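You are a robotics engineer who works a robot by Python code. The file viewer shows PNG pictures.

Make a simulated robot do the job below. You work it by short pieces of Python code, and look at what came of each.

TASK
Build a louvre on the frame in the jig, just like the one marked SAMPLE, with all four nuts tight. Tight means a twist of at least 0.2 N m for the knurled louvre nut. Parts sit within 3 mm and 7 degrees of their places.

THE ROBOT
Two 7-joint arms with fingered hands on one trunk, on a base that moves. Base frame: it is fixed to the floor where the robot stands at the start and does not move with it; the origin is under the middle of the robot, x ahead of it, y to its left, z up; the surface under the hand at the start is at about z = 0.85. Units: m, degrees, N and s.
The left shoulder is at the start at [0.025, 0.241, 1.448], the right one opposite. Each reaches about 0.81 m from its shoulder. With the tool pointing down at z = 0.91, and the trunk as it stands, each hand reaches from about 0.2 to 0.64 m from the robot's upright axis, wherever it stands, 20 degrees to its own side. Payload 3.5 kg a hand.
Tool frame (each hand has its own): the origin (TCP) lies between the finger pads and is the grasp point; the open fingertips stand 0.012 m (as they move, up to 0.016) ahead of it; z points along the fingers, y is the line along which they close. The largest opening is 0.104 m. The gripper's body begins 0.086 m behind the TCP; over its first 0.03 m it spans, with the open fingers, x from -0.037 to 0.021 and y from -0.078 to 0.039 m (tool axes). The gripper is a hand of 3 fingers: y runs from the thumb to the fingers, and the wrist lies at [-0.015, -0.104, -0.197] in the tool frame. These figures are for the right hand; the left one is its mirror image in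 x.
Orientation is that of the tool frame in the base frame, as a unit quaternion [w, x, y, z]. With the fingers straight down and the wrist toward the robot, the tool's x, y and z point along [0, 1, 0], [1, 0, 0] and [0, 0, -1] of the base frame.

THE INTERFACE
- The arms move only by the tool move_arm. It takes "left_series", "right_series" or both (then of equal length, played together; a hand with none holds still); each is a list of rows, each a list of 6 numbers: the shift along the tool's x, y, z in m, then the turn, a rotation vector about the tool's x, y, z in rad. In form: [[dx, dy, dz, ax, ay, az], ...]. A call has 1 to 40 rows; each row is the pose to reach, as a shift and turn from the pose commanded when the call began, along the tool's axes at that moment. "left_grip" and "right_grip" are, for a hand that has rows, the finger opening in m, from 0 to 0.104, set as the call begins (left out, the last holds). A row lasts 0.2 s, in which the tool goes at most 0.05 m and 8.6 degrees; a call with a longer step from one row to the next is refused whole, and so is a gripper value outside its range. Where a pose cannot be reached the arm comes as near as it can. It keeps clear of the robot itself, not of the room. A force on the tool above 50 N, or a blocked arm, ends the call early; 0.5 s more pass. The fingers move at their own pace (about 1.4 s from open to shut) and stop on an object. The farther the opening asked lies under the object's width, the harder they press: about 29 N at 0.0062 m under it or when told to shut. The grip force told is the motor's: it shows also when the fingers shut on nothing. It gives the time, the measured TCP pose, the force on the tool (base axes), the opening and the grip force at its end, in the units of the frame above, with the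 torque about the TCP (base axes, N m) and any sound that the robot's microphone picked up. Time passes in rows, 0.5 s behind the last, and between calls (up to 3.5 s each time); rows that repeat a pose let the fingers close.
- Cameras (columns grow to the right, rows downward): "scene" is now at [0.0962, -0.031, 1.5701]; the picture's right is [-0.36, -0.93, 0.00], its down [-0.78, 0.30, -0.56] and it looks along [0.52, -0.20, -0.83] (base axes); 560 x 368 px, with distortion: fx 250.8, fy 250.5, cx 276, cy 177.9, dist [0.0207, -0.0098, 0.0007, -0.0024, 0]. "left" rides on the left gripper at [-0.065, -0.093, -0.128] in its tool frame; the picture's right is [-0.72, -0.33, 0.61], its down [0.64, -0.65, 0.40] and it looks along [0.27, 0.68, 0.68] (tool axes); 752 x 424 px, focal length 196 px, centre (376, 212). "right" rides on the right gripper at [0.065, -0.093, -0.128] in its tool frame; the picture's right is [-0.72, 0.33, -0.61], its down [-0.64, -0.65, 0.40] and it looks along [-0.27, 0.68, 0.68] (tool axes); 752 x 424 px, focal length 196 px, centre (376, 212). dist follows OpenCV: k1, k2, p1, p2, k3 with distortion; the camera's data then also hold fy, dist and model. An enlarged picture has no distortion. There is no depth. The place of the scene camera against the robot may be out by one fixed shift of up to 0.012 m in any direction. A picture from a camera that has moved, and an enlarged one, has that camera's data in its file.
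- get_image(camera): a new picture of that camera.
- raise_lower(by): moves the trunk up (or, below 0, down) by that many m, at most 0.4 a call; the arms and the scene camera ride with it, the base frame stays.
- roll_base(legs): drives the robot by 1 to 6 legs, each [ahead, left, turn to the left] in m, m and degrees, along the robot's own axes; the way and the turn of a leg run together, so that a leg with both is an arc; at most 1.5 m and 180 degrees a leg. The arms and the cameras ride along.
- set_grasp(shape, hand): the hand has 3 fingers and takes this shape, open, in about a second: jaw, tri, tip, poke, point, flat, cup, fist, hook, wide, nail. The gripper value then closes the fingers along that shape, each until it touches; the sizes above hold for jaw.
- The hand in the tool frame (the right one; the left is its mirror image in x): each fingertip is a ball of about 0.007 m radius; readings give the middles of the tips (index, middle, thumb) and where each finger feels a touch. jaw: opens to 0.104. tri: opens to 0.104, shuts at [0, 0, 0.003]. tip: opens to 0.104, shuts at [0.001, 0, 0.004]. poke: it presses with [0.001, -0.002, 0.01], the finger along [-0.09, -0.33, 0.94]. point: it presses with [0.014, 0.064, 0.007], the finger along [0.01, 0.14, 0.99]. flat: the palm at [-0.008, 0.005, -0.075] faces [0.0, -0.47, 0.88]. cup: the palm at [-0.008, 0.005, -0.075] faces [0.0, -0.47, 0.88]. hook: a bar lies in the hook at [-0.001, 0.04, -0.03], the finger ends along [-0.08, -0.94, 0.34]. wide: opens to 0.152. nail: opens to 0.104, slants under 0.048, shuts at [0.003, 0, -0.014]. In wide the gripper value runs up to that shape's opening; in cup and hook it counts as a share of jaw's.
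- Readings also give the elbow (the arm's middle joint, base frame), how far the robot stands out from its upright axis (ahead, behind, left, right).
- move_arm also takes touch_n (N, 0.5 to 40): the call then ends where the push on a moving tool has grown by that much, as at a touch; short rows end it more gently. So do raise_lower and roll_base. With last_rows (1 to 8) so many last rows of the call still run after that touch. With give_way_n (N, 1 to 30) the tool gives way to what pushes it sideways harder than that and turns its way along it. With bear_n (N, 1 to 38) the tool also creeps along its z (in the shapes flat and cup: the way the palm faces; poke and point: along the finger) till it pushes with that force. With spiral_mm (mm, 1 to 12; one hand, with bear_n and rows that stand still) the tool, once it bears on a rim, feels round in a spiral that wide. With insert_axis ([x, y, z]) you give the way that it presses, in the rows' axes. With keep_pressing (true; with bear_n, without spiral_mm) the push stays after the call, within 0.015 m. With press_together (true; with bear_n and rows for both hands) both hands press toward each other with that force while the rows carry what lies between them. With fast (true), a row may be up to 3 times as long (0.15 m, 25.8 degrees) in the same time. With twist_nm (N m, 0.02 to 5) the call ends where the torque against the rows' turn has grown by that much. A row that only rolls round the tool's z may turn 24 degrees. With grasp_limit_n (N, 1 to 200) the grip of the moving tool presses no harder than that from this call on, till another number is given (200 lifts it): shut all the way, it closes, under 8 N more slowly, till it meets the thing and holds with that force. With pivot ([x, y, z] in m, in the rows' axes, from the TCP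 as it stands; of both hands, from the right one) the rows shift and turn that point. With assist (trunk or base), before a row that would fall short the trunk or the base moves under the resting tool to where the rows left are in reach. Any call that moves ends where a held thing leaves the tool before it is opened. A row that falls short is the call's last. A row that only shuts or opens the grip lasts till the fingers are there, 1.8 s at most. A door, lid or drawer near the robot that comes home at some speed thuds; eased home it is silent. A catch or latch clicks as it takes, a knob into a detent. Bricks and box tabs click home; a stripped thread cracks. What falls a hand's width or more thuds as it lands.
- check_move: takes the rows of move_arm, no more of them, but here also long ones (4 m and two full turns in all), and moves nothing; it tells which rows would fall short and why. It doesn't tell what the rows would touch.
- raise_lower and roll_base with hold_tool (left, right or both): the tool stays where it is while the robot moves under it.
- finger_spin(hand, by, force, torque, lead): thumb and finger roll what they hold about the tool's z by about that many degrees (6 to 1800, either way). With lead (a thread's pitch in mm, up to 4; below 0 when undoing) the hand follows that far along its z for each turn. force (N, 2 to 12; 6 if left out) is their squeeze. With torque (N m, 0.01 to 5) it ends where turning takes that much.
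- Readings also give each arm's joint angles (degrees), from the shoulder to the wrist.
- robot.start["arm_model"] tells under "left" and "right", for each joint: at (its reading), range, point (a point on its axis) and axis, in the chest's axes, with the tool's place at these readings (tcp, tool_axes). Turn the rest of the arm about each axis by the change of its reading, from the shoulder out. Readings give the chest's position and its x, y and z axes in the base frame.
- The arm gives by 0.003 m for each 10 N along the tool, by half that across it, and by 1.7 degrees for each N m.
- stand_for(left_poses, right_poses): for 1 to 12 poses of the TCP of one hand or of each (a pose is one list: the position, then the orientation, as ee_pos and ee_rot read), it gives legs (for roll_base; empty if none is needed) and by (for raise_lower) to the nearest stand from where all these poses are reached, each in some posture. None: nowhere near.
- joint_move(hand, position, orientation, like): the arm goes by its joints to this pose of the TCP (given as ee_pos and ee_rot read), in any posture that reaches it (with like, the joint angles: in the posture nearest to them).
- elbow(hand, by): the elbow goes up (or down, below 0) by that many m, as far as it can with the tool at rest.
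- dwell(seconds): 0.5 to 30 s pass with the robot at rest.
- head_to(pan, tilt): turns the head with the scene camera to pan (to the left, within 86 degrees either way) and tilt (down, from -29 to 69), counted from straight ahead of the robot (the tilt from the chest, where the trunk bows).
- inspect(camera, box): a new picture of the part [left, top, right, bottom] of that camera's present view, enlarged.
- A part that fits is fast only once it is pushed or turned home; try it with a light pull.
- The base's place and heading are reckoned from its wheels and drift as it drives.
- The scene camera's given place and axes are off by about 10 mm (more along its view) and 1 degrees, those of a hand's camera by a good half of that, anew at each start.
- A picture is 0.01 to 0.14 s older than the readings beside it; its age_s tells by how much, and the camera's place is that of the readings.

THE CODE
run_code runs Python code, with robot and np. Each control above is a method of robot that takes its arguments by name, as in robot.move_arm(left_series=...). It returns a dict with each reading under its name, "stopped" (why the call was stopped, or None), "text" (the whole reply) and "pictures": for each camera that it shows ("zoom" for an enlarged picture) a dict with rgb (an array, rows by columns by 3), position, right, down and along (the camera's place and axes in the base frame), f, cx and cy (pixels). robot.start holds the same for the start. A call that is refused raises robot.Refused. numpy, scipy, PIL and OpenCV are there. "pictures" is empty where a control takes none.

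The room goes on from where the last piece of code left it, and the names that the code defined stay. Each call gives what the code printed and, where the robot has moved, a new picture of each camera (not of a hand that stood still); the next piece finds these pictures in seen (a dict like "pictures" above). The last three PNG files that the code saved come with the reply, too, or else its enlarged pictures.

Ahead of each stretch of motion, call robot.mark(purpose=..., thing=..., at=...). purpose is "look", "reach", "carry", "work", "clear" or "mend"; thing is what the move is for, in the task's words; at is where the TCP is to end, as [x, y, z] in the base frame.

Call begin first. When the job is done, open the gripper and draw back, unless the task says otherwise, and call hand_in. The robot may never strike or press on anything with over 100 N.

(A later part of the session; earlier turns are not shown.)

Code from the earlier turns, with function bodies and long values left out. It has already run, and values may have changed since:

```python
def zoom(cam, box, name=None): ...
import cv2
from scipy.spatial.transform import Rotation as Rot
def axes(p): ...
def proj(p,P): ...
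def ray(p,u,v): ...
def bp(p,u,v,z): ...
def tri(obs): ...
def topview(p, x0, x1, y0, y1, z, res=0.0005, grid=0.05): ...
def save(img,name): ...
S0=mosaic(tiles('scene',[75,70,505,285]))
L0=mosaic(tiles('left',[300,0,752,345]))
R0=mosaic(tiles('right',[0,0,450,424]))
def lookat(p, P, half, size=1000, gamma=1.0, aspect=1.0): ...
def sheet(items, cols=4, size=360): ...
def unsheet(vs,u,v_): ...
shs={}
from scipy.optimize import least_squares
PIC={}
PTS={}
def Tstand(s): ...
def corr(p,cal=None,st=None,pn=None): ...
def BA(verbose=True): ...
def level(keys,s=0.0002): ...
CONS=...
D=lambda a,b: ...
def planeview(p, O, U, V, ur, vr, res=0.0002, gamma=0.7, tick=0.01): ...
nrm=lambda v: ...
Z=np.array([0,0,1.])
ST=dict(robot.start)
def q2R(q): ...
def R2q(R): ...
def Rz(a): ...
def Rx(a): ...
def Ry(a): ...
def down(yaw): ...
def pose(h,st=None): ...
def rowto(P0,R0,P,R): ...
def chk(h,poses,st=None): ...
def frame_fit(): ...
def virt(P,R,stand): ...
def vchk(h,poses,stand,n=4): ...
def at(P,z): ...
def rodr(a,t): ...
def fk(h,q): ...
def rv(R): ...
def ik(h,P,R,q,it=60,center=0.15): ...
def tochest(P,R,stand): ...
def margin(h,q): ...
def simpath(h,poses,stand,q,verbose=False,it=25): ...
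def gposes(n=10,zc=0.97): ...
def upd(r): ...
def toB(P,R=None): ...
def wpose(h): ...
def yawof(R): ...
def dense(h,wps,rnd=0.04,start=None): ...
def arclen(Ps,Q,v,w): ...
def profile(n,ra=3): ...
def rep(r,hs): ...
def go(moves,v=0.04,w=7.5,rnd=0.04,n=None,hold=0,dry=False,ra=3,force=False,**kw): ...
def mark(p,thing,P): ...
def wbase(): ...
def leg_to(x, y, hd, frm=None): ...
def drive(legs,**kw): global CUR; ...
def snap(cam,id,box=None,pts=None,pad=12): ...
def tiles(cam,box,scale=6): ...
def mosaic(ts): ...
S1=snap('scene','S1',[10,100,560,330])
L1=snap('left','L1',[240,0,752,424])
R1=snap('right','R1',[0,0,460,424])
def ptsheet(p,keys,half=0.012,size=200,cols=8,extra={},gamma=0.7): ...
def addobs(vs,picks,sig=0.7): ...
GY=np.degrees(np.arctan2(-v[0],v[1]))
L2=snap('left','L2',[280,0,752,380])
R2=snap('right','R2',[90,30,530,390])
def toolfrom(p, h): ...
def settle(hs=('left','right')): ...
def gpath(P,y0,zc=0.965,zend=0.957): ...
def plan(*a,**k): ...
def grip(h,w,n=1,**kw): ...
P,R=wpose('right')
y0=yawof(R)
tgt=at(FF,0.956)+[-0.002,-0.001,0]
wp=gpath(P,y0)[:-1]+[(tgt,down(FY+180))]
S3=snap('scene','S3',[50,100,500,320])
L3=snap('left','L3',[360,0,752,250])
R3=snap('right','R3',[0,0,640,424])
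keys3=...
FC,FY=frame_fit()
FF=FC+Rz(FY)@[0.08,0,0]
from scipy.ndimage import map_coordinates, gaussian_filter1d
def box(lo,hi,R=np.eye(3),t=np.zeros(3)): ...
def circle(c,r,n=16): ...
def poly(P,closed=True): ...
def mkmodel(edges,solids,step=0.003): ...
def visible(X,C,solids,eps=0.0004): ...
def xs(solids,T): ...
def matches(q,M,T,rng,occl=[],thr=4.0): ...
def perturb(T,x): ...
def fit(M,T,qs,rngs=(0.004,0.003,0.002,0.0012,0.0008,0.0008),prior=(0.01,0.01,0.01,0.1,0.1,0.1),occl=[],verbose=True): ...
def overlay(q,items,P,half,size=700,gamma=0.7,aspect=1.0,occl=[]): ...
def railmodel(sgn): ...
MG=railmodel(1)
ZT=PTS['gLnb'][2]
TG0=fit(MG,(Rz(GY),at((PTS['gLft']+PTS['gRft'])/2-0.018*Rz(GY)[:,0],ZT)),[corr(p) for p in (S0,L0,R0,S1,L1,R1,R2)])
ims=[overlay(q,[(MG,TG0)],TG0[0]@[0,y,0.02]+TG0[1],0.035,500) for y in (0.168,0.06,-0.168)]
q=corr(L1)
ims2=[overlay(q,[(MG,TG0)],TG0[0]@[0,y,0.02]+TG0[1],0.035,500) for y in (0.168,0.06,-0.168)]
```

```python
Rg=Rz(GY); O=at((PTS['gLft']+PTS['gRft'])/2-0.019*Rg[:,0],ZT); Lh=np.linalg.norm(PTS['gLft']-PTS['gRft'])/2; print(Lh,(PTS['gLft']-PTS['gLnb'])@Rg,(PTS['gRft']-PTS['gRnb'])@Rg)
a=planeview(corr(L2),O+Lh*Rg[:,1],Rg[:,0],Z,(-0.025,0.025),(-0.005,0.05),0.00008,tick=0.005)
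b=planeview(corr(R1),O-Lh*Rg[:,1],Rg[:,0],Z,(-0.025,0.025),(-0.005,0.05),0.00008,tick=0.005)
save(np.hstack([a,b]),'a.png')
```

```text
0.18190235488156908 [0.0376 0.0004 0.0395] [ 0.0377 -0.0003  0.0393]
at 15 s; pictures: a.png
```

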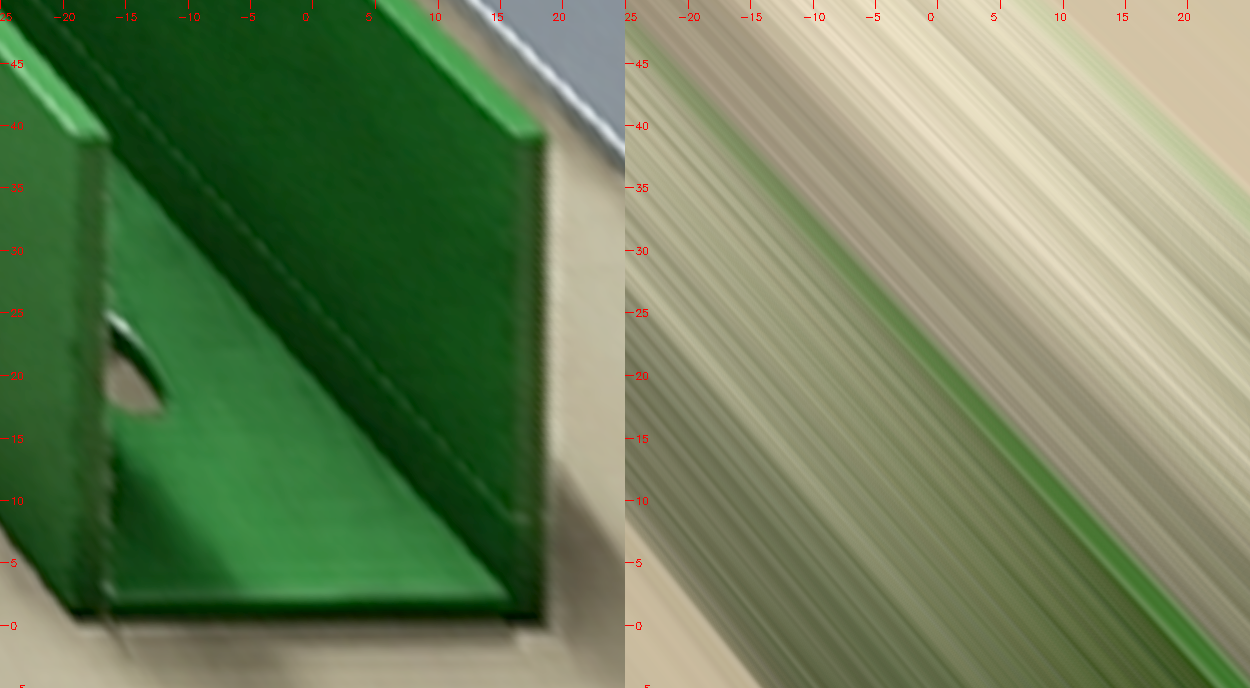

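```python
def railmodel(sgn,W=.0189,H=.0392,tw=.0025,L=0.1819):
    w=W-tw; e=[]; U_=[(-W,0),(-W,H),(-w,H),(-w,tw),(w,tw),(w,H),(W,H),(W,0)]
    for y in (-L,L): e+=[(a,b,0.001) for a,b in poly([(x,y,z) for x,z in U_])]
    for x,z in [(-W,0),(-W,H),(-w,H),(W,0)]: e.append(((x,-L,z),(x,L,z),0.006))
    for x in (w,W):
        e.append(((x,sgn*L,H),(x,sgn*0.150,H))); e.append(((x,-sgn*L,H),(x,-sgn*0.134,H)))
        for k in range(11): e.append(((x,sgn*(0.1395-.025*k),H),(x,sgn*(0.1255-.025*k),H),0.006))
    for y in (-.168,.168): e+=circle([0,y,tw],0.004,20)
    return mkmodel(e,[box([-W,-L,0],[-w,L,H]),box([w,-L,0],[W,L,H]),box([-W,-L,0],[W,L,tw])])
MG=railmodel(1); MB=railmodel(-1)
TG0=fit(MG,(Rg,O),[corr(p) for p in (S0,L0,R0,S1,L1,R1,R2,L2)]); print(TG0[1])
def wtool(p):
    # true tool pose (world) from a localised hand picture
    h=p['cam']; q=corr(p,cal=np.zeros(6)); return toolfrom(q,h)
Pt,Rt=wtool(R2); Pt3,Rt3=wtool(R3); print(Pt,Pt3,yawof(Rt3))
T=(Rt3@Rt.T@TG0[0],Rt3@Rt.T@(TG0[1]-Pt)+Pt3)
qs=[corr(p) for p in (S3,L3,R3)]
T=fit(MG,T,qs,rngs=(0.01,0.008,0.006,0.004,0.003,0.002,0.0012,0.0008)); T=fit(MG,T,qs)
def holes(T): return [T[0]@[0,y,0]+T[1] for y in (-.168,.168)]
print(holes(T),PTS['sFL'],PTS['sFR'],Rot.from_matrix(Rz(-FY-180)@T[0]).as_euler('xyz',degrees=True))
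save(np.vstack([np.hstack([overlay(q,[(MG,T)],T[0]@[0,y,0.015]+T[1],0.04,450) for q in qs]) for y in (-0.168,0.168)]),'a.png')
```

```text
fit n [577, 502, 493, 518, 425, 578, 425, 566] inl 0.88 d [0.11 0.13 0.04] [0.05 0.18 0.18] sd [0.02 0.01 0.02] [0.01 0.03 0.  ]
[ 0.737  -0.2921  0.8476]
[ 0.7391 -0.2903  0.8728] [ 0.5001 -0.2407  0.9573] 175.95440336397326
fit n [476, 405, 428] inl 0.70 d [ 1.5  -0.11  0.21] [-1.46 -0.88  1.27] sd [0.02 0.02 0.02] [0.01 0.03 0.  ]
fit n [477, 405, 430] inl 0.70 d [-0.    0.01  0.  ] [-0.    0.01 -0.  ] sd [0.01 0.02 0.02] [0.01 0.03 0.  ]
[array([ 0.5116, -0.0712,  0.9282]), array([ 0.4958, -0.4068,  0.9364])] [ 0.5125 -0.0731  0.9188] [ 0.492  -0.4082  0.9189] [1.4042 1.212  0.8234]
at 15 s; pictures: a.png
```

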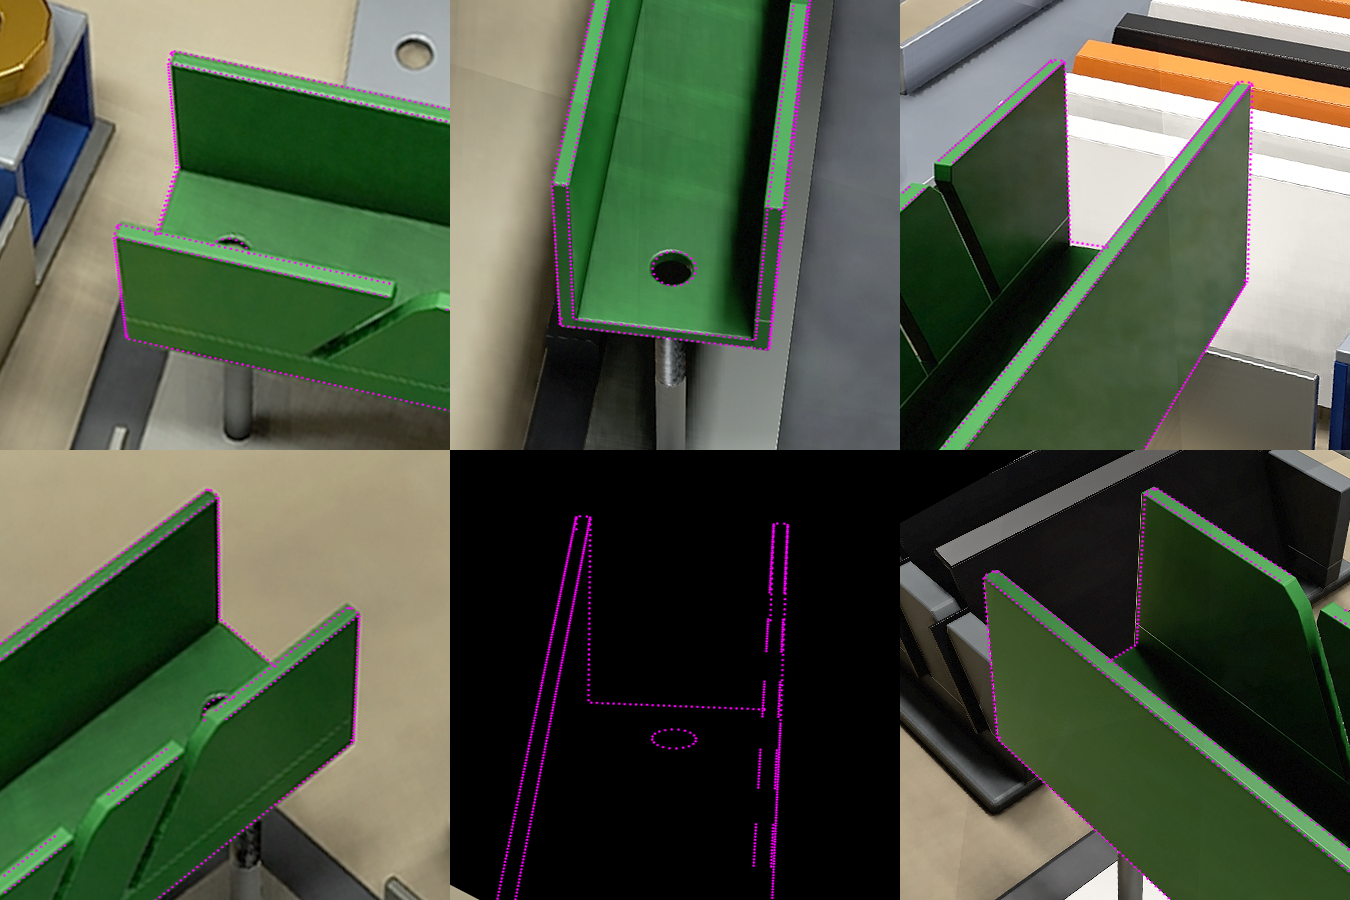

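```python
ZF=0.8577
def settool(p):
    h=p['cam']; P,R=wtool(p); Pb,Rb=toB(P,R); ST[h+'_ee_pos']=Pb; ST[h+'_ee_rot']=R2q(Rb)
def carry(h,Tnow,Tgoal):
    P,R=wpose(h); dR=Tgoal[0]@Tnow[0].T; return dR@(P-Tnow[1])+Tgoal[1],dR@R
settool(R3)
Gg=lambda z:(Rz(FY+180),at((PTS['sFL']+PTS['sFR'])/2,z))
wp=[carry('right',T,Gg(z)) for z in (0.929,0.90,ZF-0.002)]
ser,pl=plan({'right':wp[1:]},v=0.005,rnd=0)
P0,R0_=wpose('right')
rows=[rowto(P0,R0_,*carry('right',T,Gg(z))) for z in [0.930,0.927,0.924]+list(np.arange(0.920,ZF-0.0025,-0.004))+[ZF-0.002]]
print(len(rows),np.round(rows[0],4),robot.check_move(right_series=rows)['text'][:50])
mark('carry','green rail',wp[-1][0])
r=upd(robot.move_arm(right_series=rows,touch_n=6)); rep(r,['right'])
```

```text
21 [ 0.0023  0.0008  0.0023 -0.0215 -0.0242  0.0141] every row is in reach
right fingertips at the last
t 17.2 stopped: stopped in row 6 (right hand): the force on the tool changed by as much as was asked; the commanded pose now lies on the row's line, as far along as the tool got
right [ 0.5008 -0.2417  0.9448] yaw 175.52 z [-0.024  0.026 -0.999] F [0.5, 0.1, -2.6] T [0.01, 0.0, 0.01] w 0.0257 g 27.1 q [56.2, 32.8, -71.9, 83.2, 94.5, -102.0, -119.2]
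  | right_touch: [[0.0065, 0.0164, 0.0035], [-0.0114, 0.0178, 0.0045], [0.0007, -0.021, 0.003]]
  | right joints allow a turn about the tool's z of: [230.0, -80.0]
  | stopped in row 6 (right hand): the force on the tool changed by as much as was asked; the commanded pose now lies on the row's line, as far along as the tool got
at 17 s; pictures: scene, right
```

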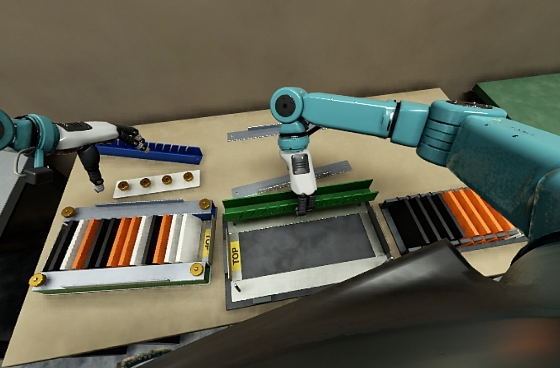

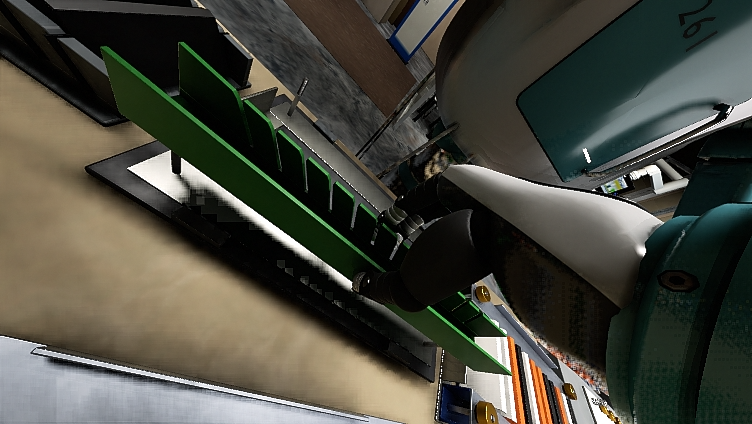

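```python
S4=snap('scene','S4',[200,150,420,320]); L4=snap('left','L4',[460,0,752,210]); R4=snap('right','R4',[60,20,530,400])
TF=(Rz(FY),at(FC,ZF))
for k in ['fFL','fNL','fNR']: print(k,(PTS[k]-TF[1])@TF[0])
U_,V_=-TF[0][:,1],TF[0][:,0]
save(planeview(corr(L0),TF[1],U_,V_,(-0.21,0.21),(-0.12,0.12),0.00025),'a.png')
save(planeview(corr(R0),TF[1],U_,V_,(-0.21,0.21),(-0.12,0.12),0.00025),'b.png')
save(np.hstack([lookat(corr(L4),PTS['sFL'],0.025,500,0.7)['rgb'],lookat(corr(S4),PTS['sFL'],0.025,500,0.7)['rgb'],lookat(corr(S4),PTS['sFR'],0.025,500,0.7)['rgb']]),'c.png')
```

```text
fFL [0.0997 0.1856 0.0001]
fNL [-0.0998  0.1856  0.0002]
fNR [-0.0997 -0.1857  0.    ]
at 17 s; pictures: a.png, b.png, c.png
```

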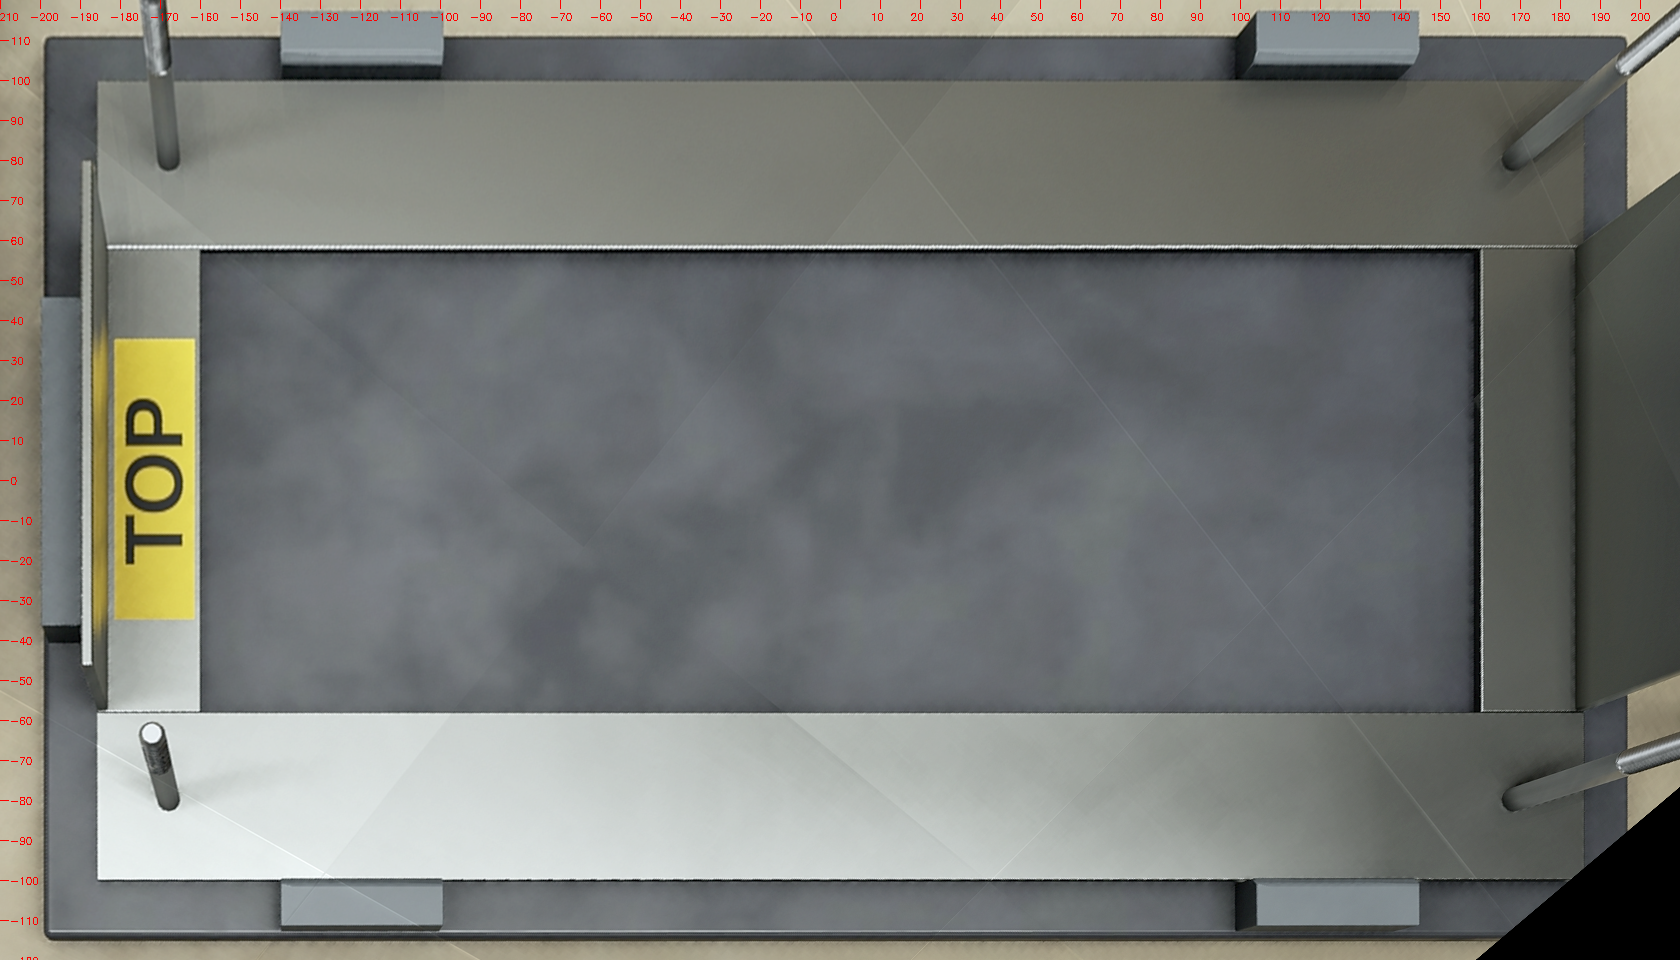

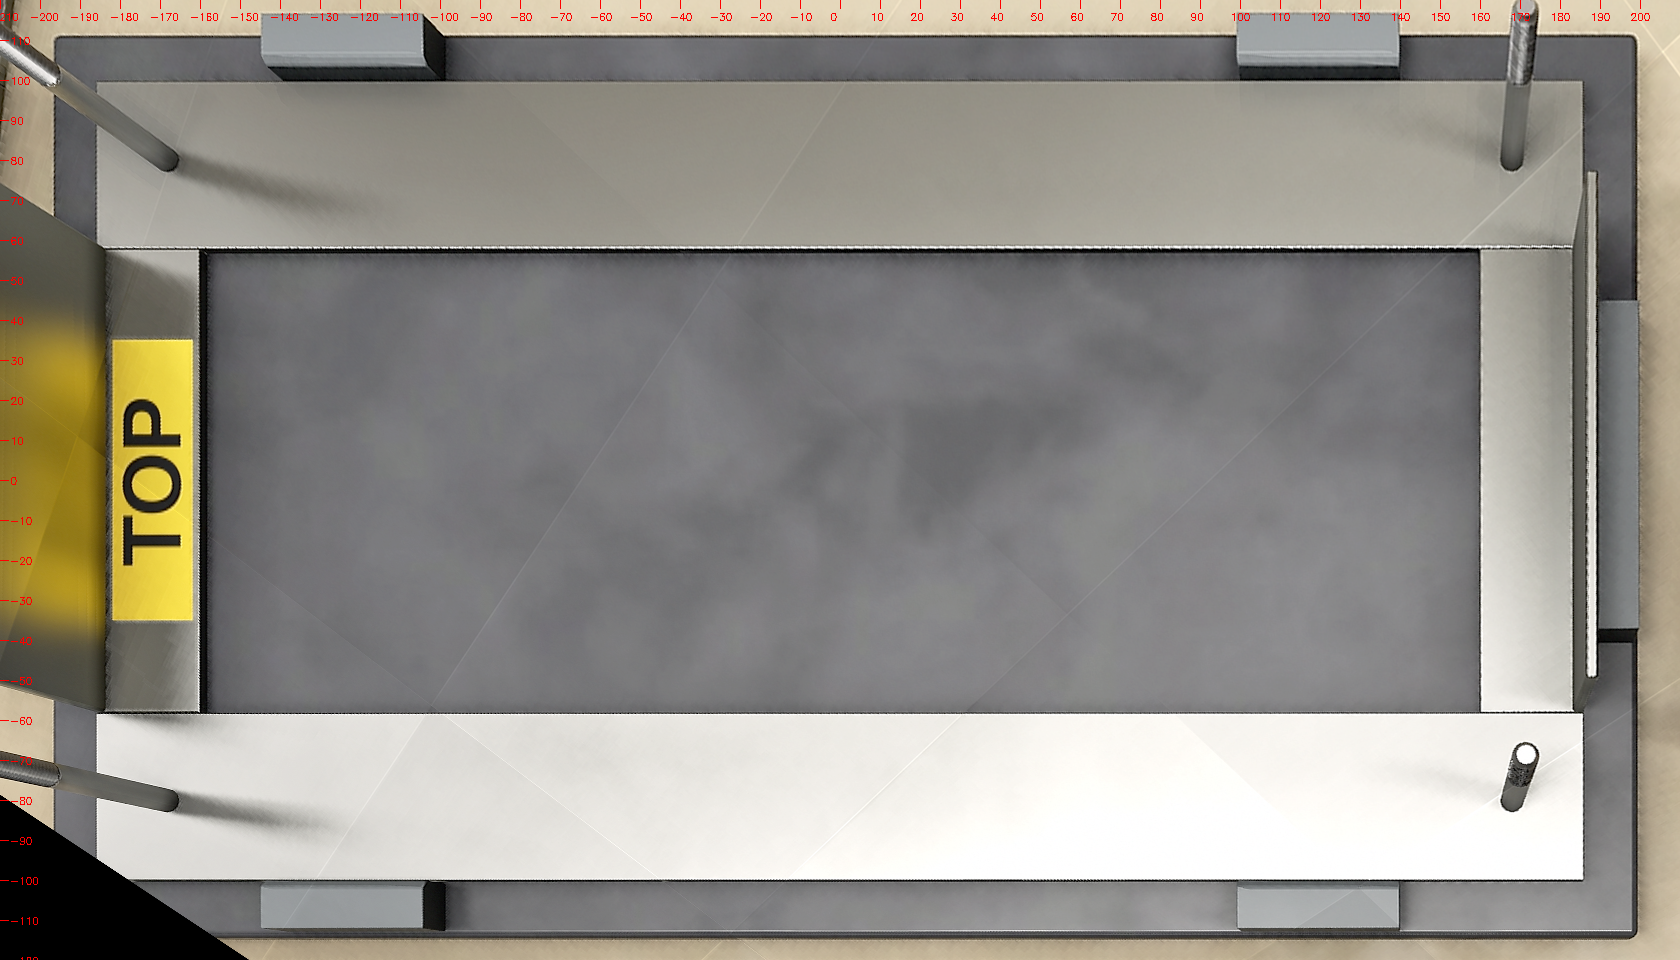

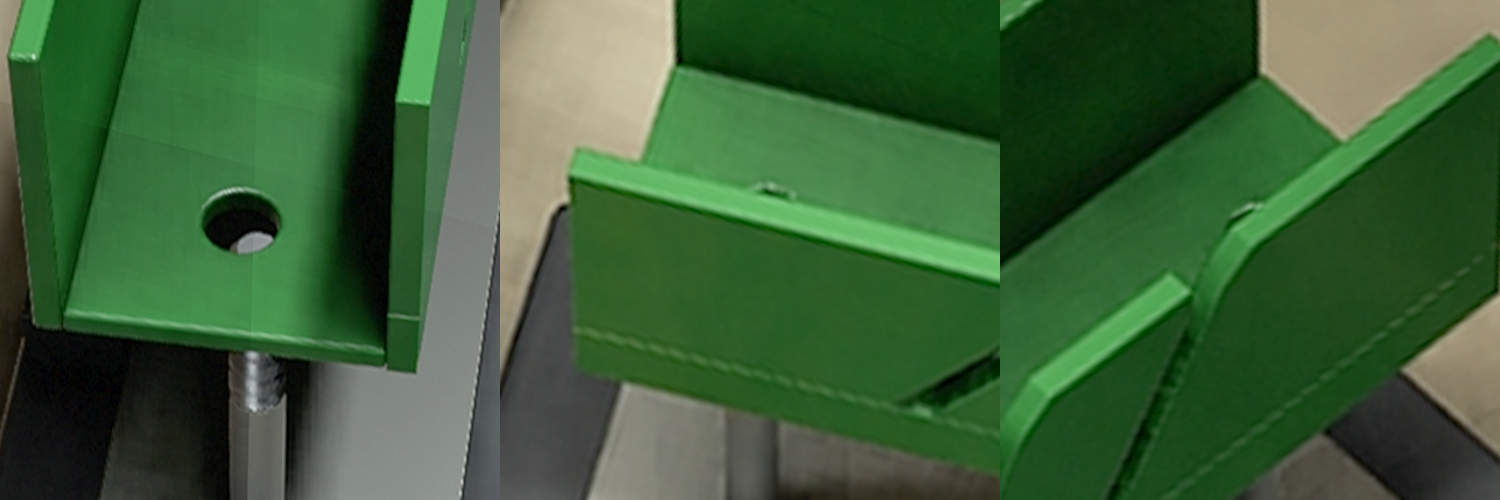

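```python
HW=0.0365
def framemodel(C=None,studs=True,walls=True):
    e=[];so=[]
    for s in (-1,1):
        e+=[((s*.0999,-.1858,0),(s*.0999,.1858,0),0.005),((s*.058,-.16,0),(s*.058,.16,0),0.005),((-.058,s*.16,0),(.058,s*.16,0),0.003)]
        for t in (-1,1):
            e+=[((s*.058,t*.1858,0),(s*.0999,t*.1858,0),0.002)]
            so.append(box([min(s*.0999,s*.112),t*.12-.02,-.002],[max(s*.0999,s*.112),t*.12+.02,.009]))
            c=np.array([s*.08,t*.168,0])
            if C is not None and studs:
                d=C-c; n=nrm([-d[1],d[0],0])
                for k in (-1,1): e+=[(c+k*n*.00285+[0,0,.002],c+k*n*.00285+[0,0,.036],0.002),(c+k*n*.0029+[0,0,.04],c+k*n*.0029+[0,0,.058],0.002)]
                e+=circle(c+[0,0,.0612],0.002,10)
            so.append(box(c+[-.002,-.002,0],c+[.002,.002,.06]))
        so.append(box([-.058,min(s*.1835,s*.186),0],[.058,max(s*.1835,s*.186),HW]))
        if walls: e+=poly([(-.058,s*.186,HW),(.058,s*.186,HW),(.058,s*.1835,HW),(-.058,s*.1835,HW)])
    e+=poly([(-.035,.1617,0),(.035,.1617,0),(.035,.1817,0),(-.035,.1817,0)])
    return mkmodel(e,so)
def FM(p,**k): return framemodel((corr(p)['position']-TF[1])@TF[0],**k)
def localize(p,items,occl=[],rngs=(0.003,0.002,0.0012,0.0008,0.0006),sp=0.0008,sr=0.002,verbose=True,x0=None):
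    x=np.zeros(6) if x0 is None else x0; pr=np.r_[[sp]*3,[sr]*3]
    for rng in rngs:
        q=corr(p,pn=x); ms=[]
        for i,(M,T) in enumerate(items):
            oc=occl+sum([xs(M2['solids'],T2) for j,(M2,T2) in enumerate(items) if j!=i],[])
            ix,m,n,ppm=matches(q,M,T,rng,oc); ms.append((M['X'][ix]@T[0].T+T[1],m,n,ppm))
        X,m,n,ppm=[np.concatenate([a[k] for a in ms]) for k in range(4)]
        def f(x): return np.r_[x/pr,((proj(corr(p,pn=x),X)-m)*n).sum(1)/np.maximum(ppm*rng*0.25,0.6)/2]
        sol=least_squares(f,x,x_scale=0.001,loss='cauchy',f_scale=0.7); x=sol.x
    PIC[p['id']]=x
    if verbose: r=f(x)[6:]*2; print(p['id'],'loc n',len(X),'inl %.2f'%(np.abs(r)<1.5).mean(),(x[:3]*1000).round(2),np.degrees(x[3:]).round(3))
a=planeview(corr(R0),TF[1]+TF[0][:,1]*0.1835,TF[0][:,0],Z,(-0.07,0.07),(-0.005,0.05),0.0001,tick=0.005); save(a,'a.png')
Pt4,Rt4=wtool(R4); T4=(Rt4@Rt3.T@T[0],Rt4@Rt3.T@(T[1]-Pt3)+Pt4)
for p in (S4,L4,R4): localize(p,[(FM(p,walls=False),TF)],xs(MG['solids'],T4))
qs=[corr(p) for p in (S4,L4,R4)]
T4=fit(MG,T4,qs)
def report(T,studs,yaw):
    hs=sorted(holes(T),key=lambda p:-p[1]); print('holes - studs (mm)',[((h-PTS[s])*1000).round(2) for h,s in zip(hs,studs)],'angles',Rot.from_matrix(Rz(-yaw)@T[0]).as_euler('xyz',degrees=True).round(2))
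report(T4,['sFL','sFR'],FY+180); print(wtool(R4)[0],yawof(wtool(R4)[1]),wtool(R4)[1][:,2])
save(np.vstack([np.hstack([overlay(q,[(MG,T4),(FM(q['raw'],walls=False),TF)],T4[0]@[0,y,-0.01]+T4[1],0.05,500) for q in qs]) for y in (-0.168,0.168)]),'b.png')
```

```text
S4 loc n 519 inl 0.96 [-0.51 -0.55  0.01] [ 0.064 -0.043  0.024]
L4 loc n 219 inl 0.88 [-0.39  2.78  2.11] [-0.097 -0.142  0.051]
R4 loc n 320 inl 0.91 [ 0.45  0.76 -0.63] [-0.083 -0.018 -0.004]
fit n [476, 413, 417] inl 0.70 d [ 0.29 -0.49 -1.3 ] [ 0.32  0.26 -0.84] sd [0.02 0.02 0.02] [0.01 0.03 0.  ]
holes - studs (mm) [array([ 1.18, -0.77,  0.36]), array([-1.56, -0.8 , -0.43])] angles [-0.12 -0.55 -0.46]
[ 0.4993 -0.2426  0.9444] 175.4968647680519 [-0.0254  0.0242 -0.9994]
at 17 s; pictures: a.png, b.png
```

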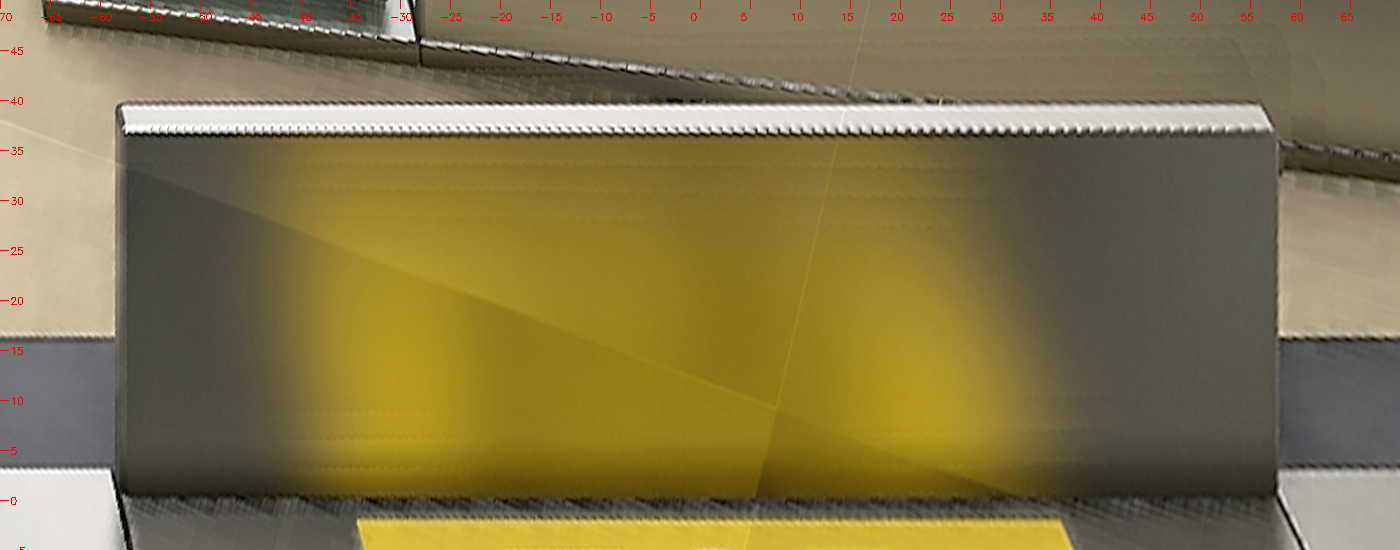

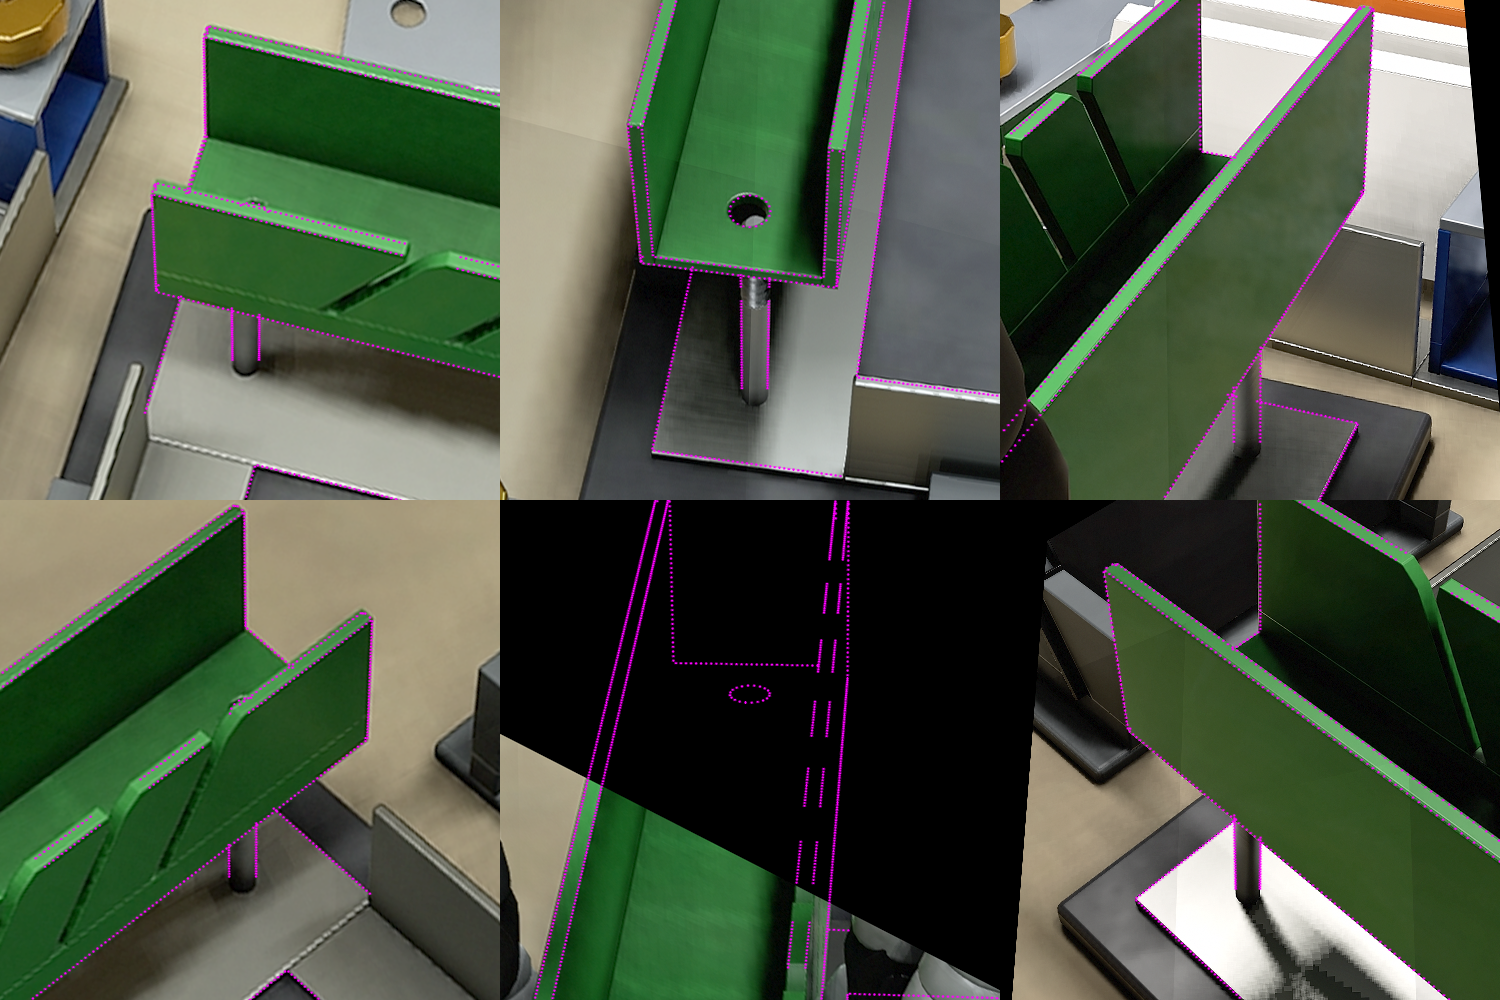

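```python
HW=0.0368
settool(R4); P0,R0_=wpose('right')
Gg=lambda z:(Rz(FY+180),at((PTS['sFL']+PTS['sFR'])/2,z))
rows=[rowto(P0,R0_,*carry('right',T4,Gg(z))) for z in [0.9196,0.9196,0.9185,0.917,0.915]+list(np.arange(0.912,ZF-0.0025,-0.004))+[ZF-0.002]]
print(np.round(rows[0],4))
r=upd(robot.move_arm(right_series=rows,touch_n=6)); rep(r,['right'])
```

```text
[-0.0008  0.0001 -0.0007  0.0094  0.0022 -0.0081]
t 21.0 stopped: stopped in row 17 (right hand): the force on the tool changed by as much as was asked; the commanded pose now lies on the row's line, as far along as the tool got
right [ 0.5    -0.2429  0.9045] yaw 176.18 z [-0.011  0.023 -1.   ] F [0.2, -3.6, -0.8] T [0.07, 0.02, 0.14] w 0.026 g 27.4 q [53.4, 30.5, -73.4, 77.7, 90.4, -98.8, -124.1]
  | right_touch: [[0.0061, 0.0161, 0.0043], [-0.0117, 0.0166, 0.0046], [0.0008, -0.0215, 0.0024]]
  | right joints allow a turn about the tool's z of: [240.0, -80.0]
  | stopped in row 17 (right hand): the force on the tool changed by as much as was asked; the commanded pose now lies on the row's line, as far along as the tool got
at 21 s; pictures: scene, right
```

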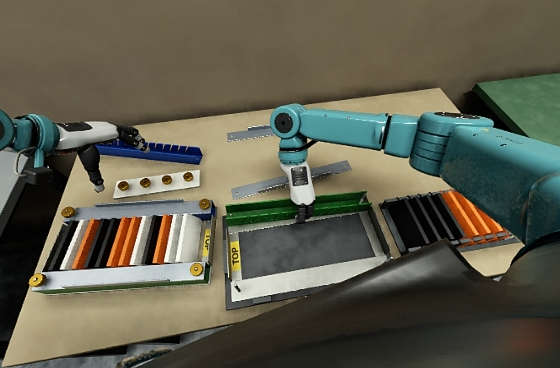

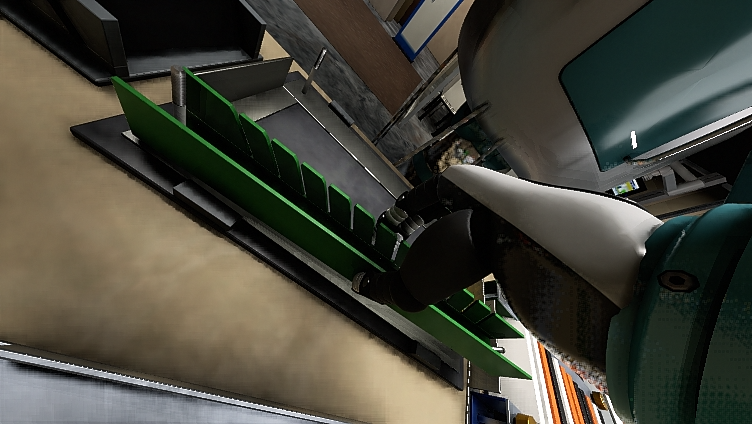

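```python
S5=snap('scene','S5',[200,150,420,320]); L5=snap('left','L5',[460,0,752,210]); R5=snap('right','R5',[60,20,560,400])
Pt4,Rt4=wtool(R4); Pt5,Rt5=wtool(R5); T5=(Rt5@Rt4.T@T4[0],Rt5@Rt4.T@(T4[1]-Pt4)+Pt5)
T5=(Rx(5)@T5[0],T5[1])
for p in (S5,R5): localize(p,[(FM(p),TF)],xs(MG['solids'],T5))
PIC['L5']=PIC['L3'].copy()
qs=[corr(p) for p in (S5,L5,R5)]
T5=fit(MG,T5,qs,rngs=(0.012,0.01,0.008,0.006,0.004,0.003,0.002,0.0012,0.0008)); T5=fit(MG,T5,qs)
report(T5,['bFL','bFR'],FY+180)
save(np.vstack([np.hstack([overlay(q,[(MG,T5),(FM(q['raw']),TF)],T5[0]@[0,y,0.01]+T5[1],0.05,500) for q in qs]) for y in (-0.168,0.168)]),'b.png')
```

```text
S5 loc n 706 inl 0.96 [-0.53 -0.76  0.02] [ 0.07  -0.047  0.023]
R5 loc n 475 inl 0.83 [-0.81  0.01 -0.1 ] [-0.007  0.087 -0.002]
fit n [551, 535, 427] inl 0.66 d [-1.09  1.86  0.62] [ 0.6   0.29 -0.43] sd [0.02 0.02 0.02] [0.01 0.03 0.  ]
fit n [550, 537, 426] inl 0.67 d [-0.01 -0.    0.  ] [-0.    0.01  0.  ] sd [0.02 0.02 0.02] [0.01 0.03 0.  ]
holes - studs (mm) [array([ 0.18, -0.79, 37.82]), array([-1.17,  0.78,  4.59])] angles [-5.64 -0.42 -0.2 ]
at 21 s; pictures: b.png
```

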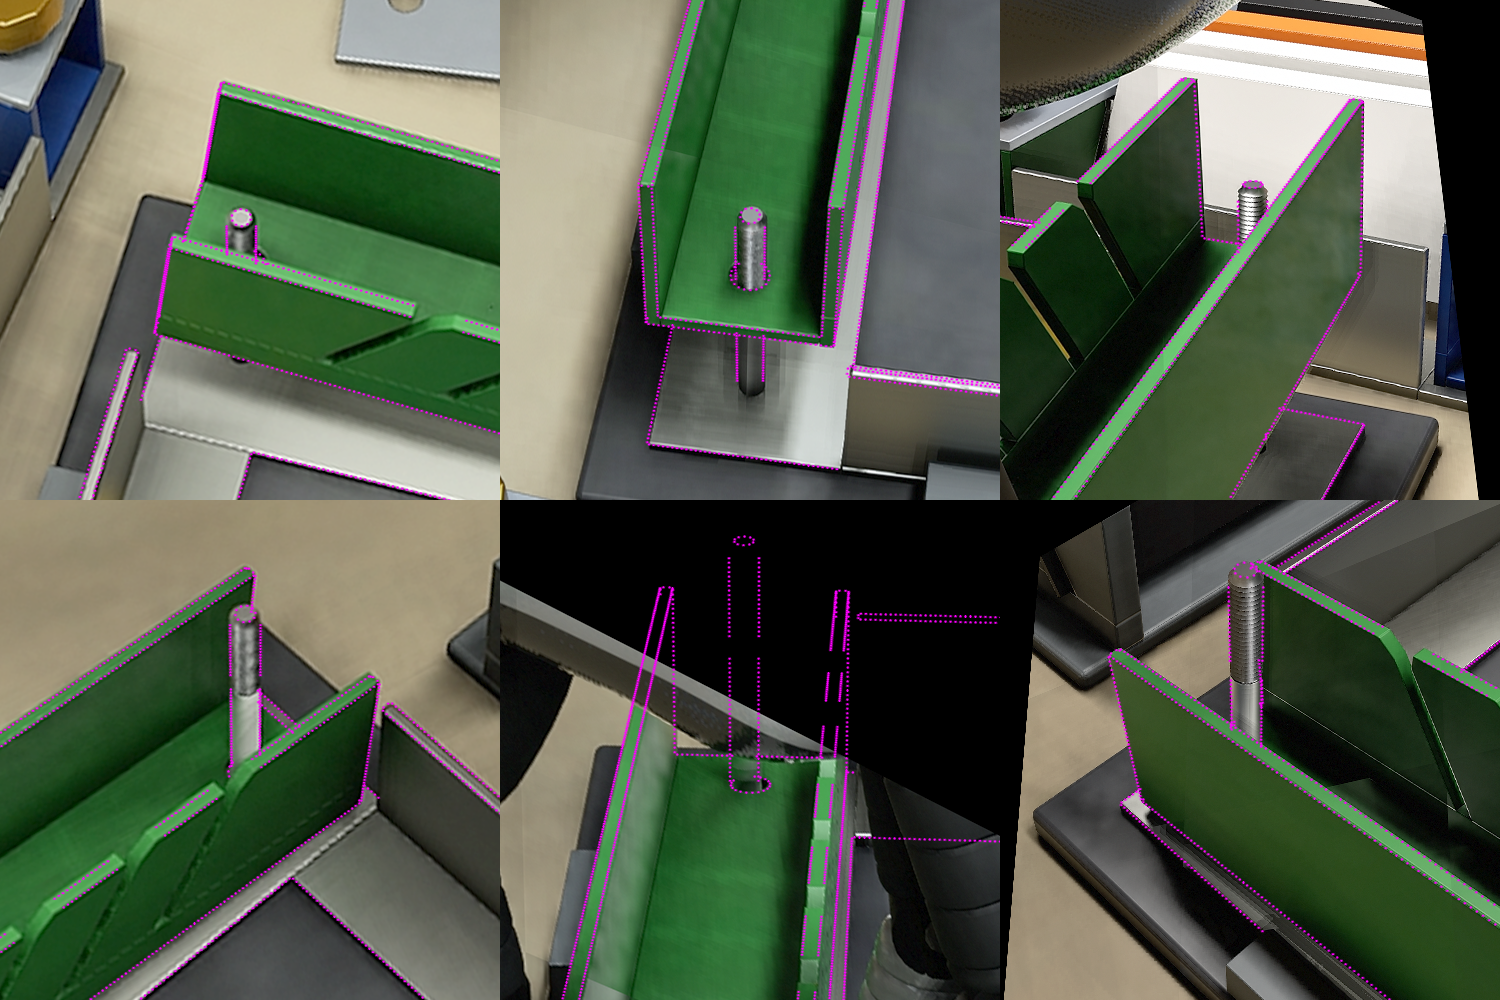

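```python
def interpT(Ta,Tb,s): return Rot.from_rotvec(rv(Tb[0]@Ta[0].T)*s).as_matrix()@Ta[0],Ta[1]+(Tb[1]-Ta[1])*s
settool(R5); P0,R0_=wpose('right')
Tg=Gg(ZF-0.0005); Tg=(Tg[0],Tg[1]+[-0.0003,-0.0005,0])
rows=[rowto(P0,R0_,*carry('right',T5,interpT(T5,Tg,s))) for s in profile(9,2)]
print(np.round(rows[-1],4))
r=upd(robot.move_arm(right_series=rows+[rows[-1]],touch_n=12)); rep(r,['right'])
```

```text
[-0.0015 -0.0004  0.0216  0.0075  0.0985 -0.0026]
t 22.4 stopped: stopped in row 4 (right hand): the force on the tool changed by as much as was asked; the commanded pose now lies on the row's line, as far along as the tool got
right [ 0.5007 -0.2425  0.9042] yaw 176.19 z [-0.014  0.    -1.   ] F [0.0, -3.6, -0.4] T [0.11, 0.0, 0.03] w 0.0259 g 28.6 q [53.6, 29.7, -73.7, 77.1, 89.9, -99.4, -123.0]
  | right_touch: [[0.0065, 0.0164, 0.0036], [-0.0101, 0.016, 0.0047], [0.0006, -0.0218, 0.0033]]
  | right joints allow a turn about the tool's z of: [240.0, -80.0]
  | stopped in row 4 (right hand): the force on the tool changed by as much as was asked; the commanded pose now lies on the row's line, as far along as the tool got
at 22 s; pictures: scene
```

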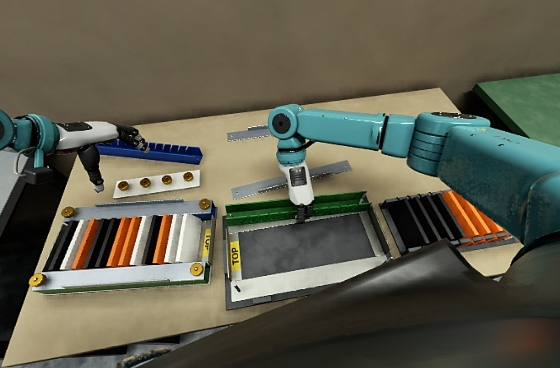

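```python
S6=snap('scene','S6',[200,150,420,320]); L6=snap('left','L6',[460,0,752,210]); R6=snap('right','R6',[60,20,560,400])
for p in (S6,R6): localize(p,[(FM(p),TF)],xs(MG['solids'],T5))
PIC['L6']=PIC['L3'].copy()
qs=[corr(p) for p in (S6,L6,R6)]
T6=fit(MG,T5,qs); report(T6,['bFL','bFR'],FY+180)
save(np.hstack([lookat(corr(L6),PTS['bFL']+[0,0,0.04],0.012,600,0.7)['rgb'],lookat(corr(R6),PTS['bFR']+[0,0,0.045],0.02,600,0.7)['rgb']]),'a.png')
```

```text
S6 loc n 705 inl 0.96 [-0.56 -0.9   0.04] [ 0.07  -0.043 -0.005]
R6 loc n 488 inl 0.81 [-1.51  0.27 -0.07] [-0.02   0.023  0.018]
fit n [552, 528, 429] inl 0.74 d [ 0.1   0.08 -0.11] [-0.03 -0.05  0.  ] sd [0.02 0.02 0.02] [0.01 0.03 0.  ]
holes - studs (mm) [array([ 0.26, -0.7 , 37.62]), array([-1.04,  0.85,  4.56])] angles [-5.62 -0.37 -0.2 ]
at 22 s; pictures: a.png
```

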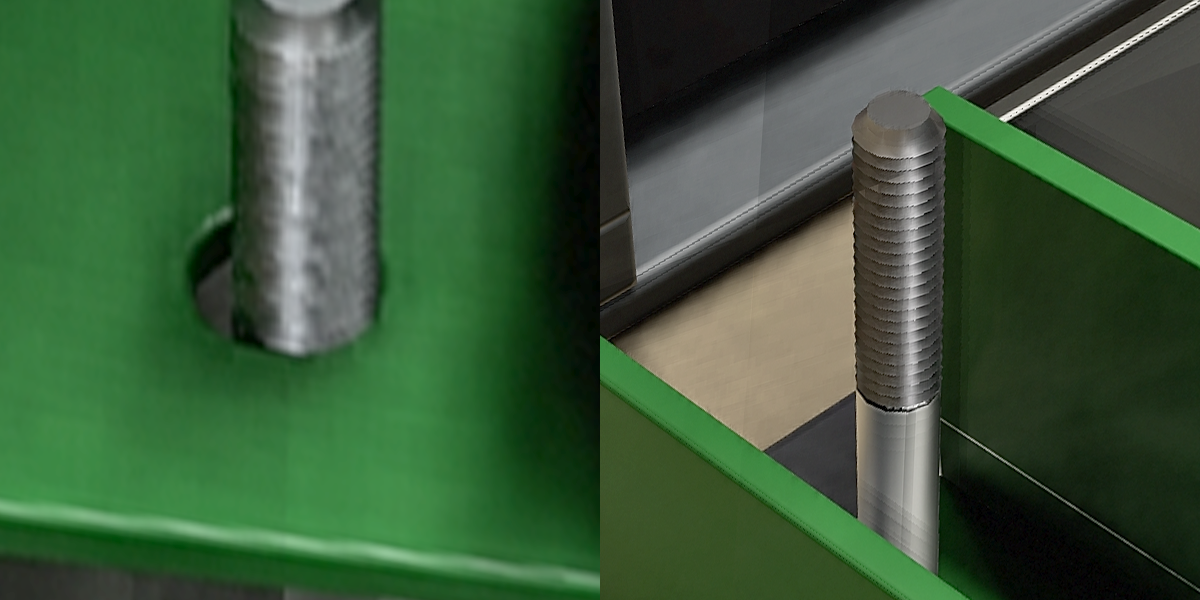

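```python
settool(R6); P0,R0_=wpose('right')
Tg=Gg(ZF+0.0365); Tg=(Rz(FY)@Rx(1.0)@Rz(180),Tg[1]+[0,-0.0003,0])
rows=[rowto(P0,R0_,*carry('right',T6,interpT(T6,Tg,s))) for s in profile(6,2)]
print(np.round(rows[-1],4))
mark('mend','green rail',carry('right',T6,Tg)[0])
r=upd(robot.move_arm(right_series=rows+[rows[-1]]*2,touch_n=12)); rep(r,['right'])
S7=snap('scene','S7',[200,150,420,320]); L7=snap('left','L7',[460,0,752,210]); R7=snap('right','R7',[60,20,560,400])
def follow(T,pa,pb):
    Pa,Ra=wtool(pa); Pb,Rb=wtool(pb); return Rb@Ra.T@T[0],Rb@Ra.T@(T[1]-Pa)+Pb
T7=follow(T6,R6,R7)
for p in (S7,R7): localize(p,[(FM(p),TF)],xs(MG['solids'],T7))
PIC['L7']=PIC['L3'].copy()
qs=[corr(p) for p in (S7,L7,R7)]
T7=fit(MG,T7,qs,rngs=(0.012,0.01,0.008,0.006,0.004,0.003,0.002,0.0012,0.0008)); T7=fit(MG,T7,qs)
report(T7,['bFL','bFR'],FY+180)
save(np.vstack([np.hstack([overlay(q,[(MG,T7),(FM(q['raw']),TF)],T7[0]@[0,y,0.01]+T7[1],0.04,400) for q in qs]) for y in (-0.168,0.168)]),'b.png')
```

```text
[-0.0016 -0.0001 -0.0155  0.0068  0.0806 -0.0026]
t 24.2 stopped: None
right [ 0.5008 -0.2408  0.9174] yaw 176.28 z [-0.012 -0.08  -0.997] F [-0.8, -2.6, -3.8] T [0.08, 0.01, 0.02] w 0.0259 g 27.5 q [55.6, 27.9, -74.7, 77.6, 89.5, -102.7, -118.1]
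  | left_mean force: [-0.1, 0.31, -0.1]
  | right_mean force: [-0.13, -2.19, -4.26]
  | right_touch: [[0.0058, 0.0163, 0.0039], [-0.0098, 0.0167, 0.0044], [0.0003, -0.0215, 0.0025]]
  | right joints allow a turn about the tool's z of: [240.0, -80.0]
S7 loc n 679 inl 0.92 [0.63 0.78 0.29] [-0.063  0.081 -0.052]
R7 loc n 440 inl 0.86 [-0.97  0.88  0.41] [-0.033  0.037 -0.027]
fit n [483, 450, 433] inl 0.69 d [-0.6   1.46  0.39] [ 0.41 -0.02  0.1 ] sd [0.01 0.02 0.02] [0.01 0.03 0.  ]
fit n [484, 450, 432] inl 0.69 d [-0.    0.02  0.  ] [0. 0. 0.] sd [0.01 0.02 0.02] [0.01 0.03 0.  ]
holes - studs (mm) [array([ 0.58,  1.06, 39.51]), array([ 0.63,  1.03, 30.45])] angles [-1.51 -0.06  0.01]
at 24 s; pictures: scene, right, b.png
```

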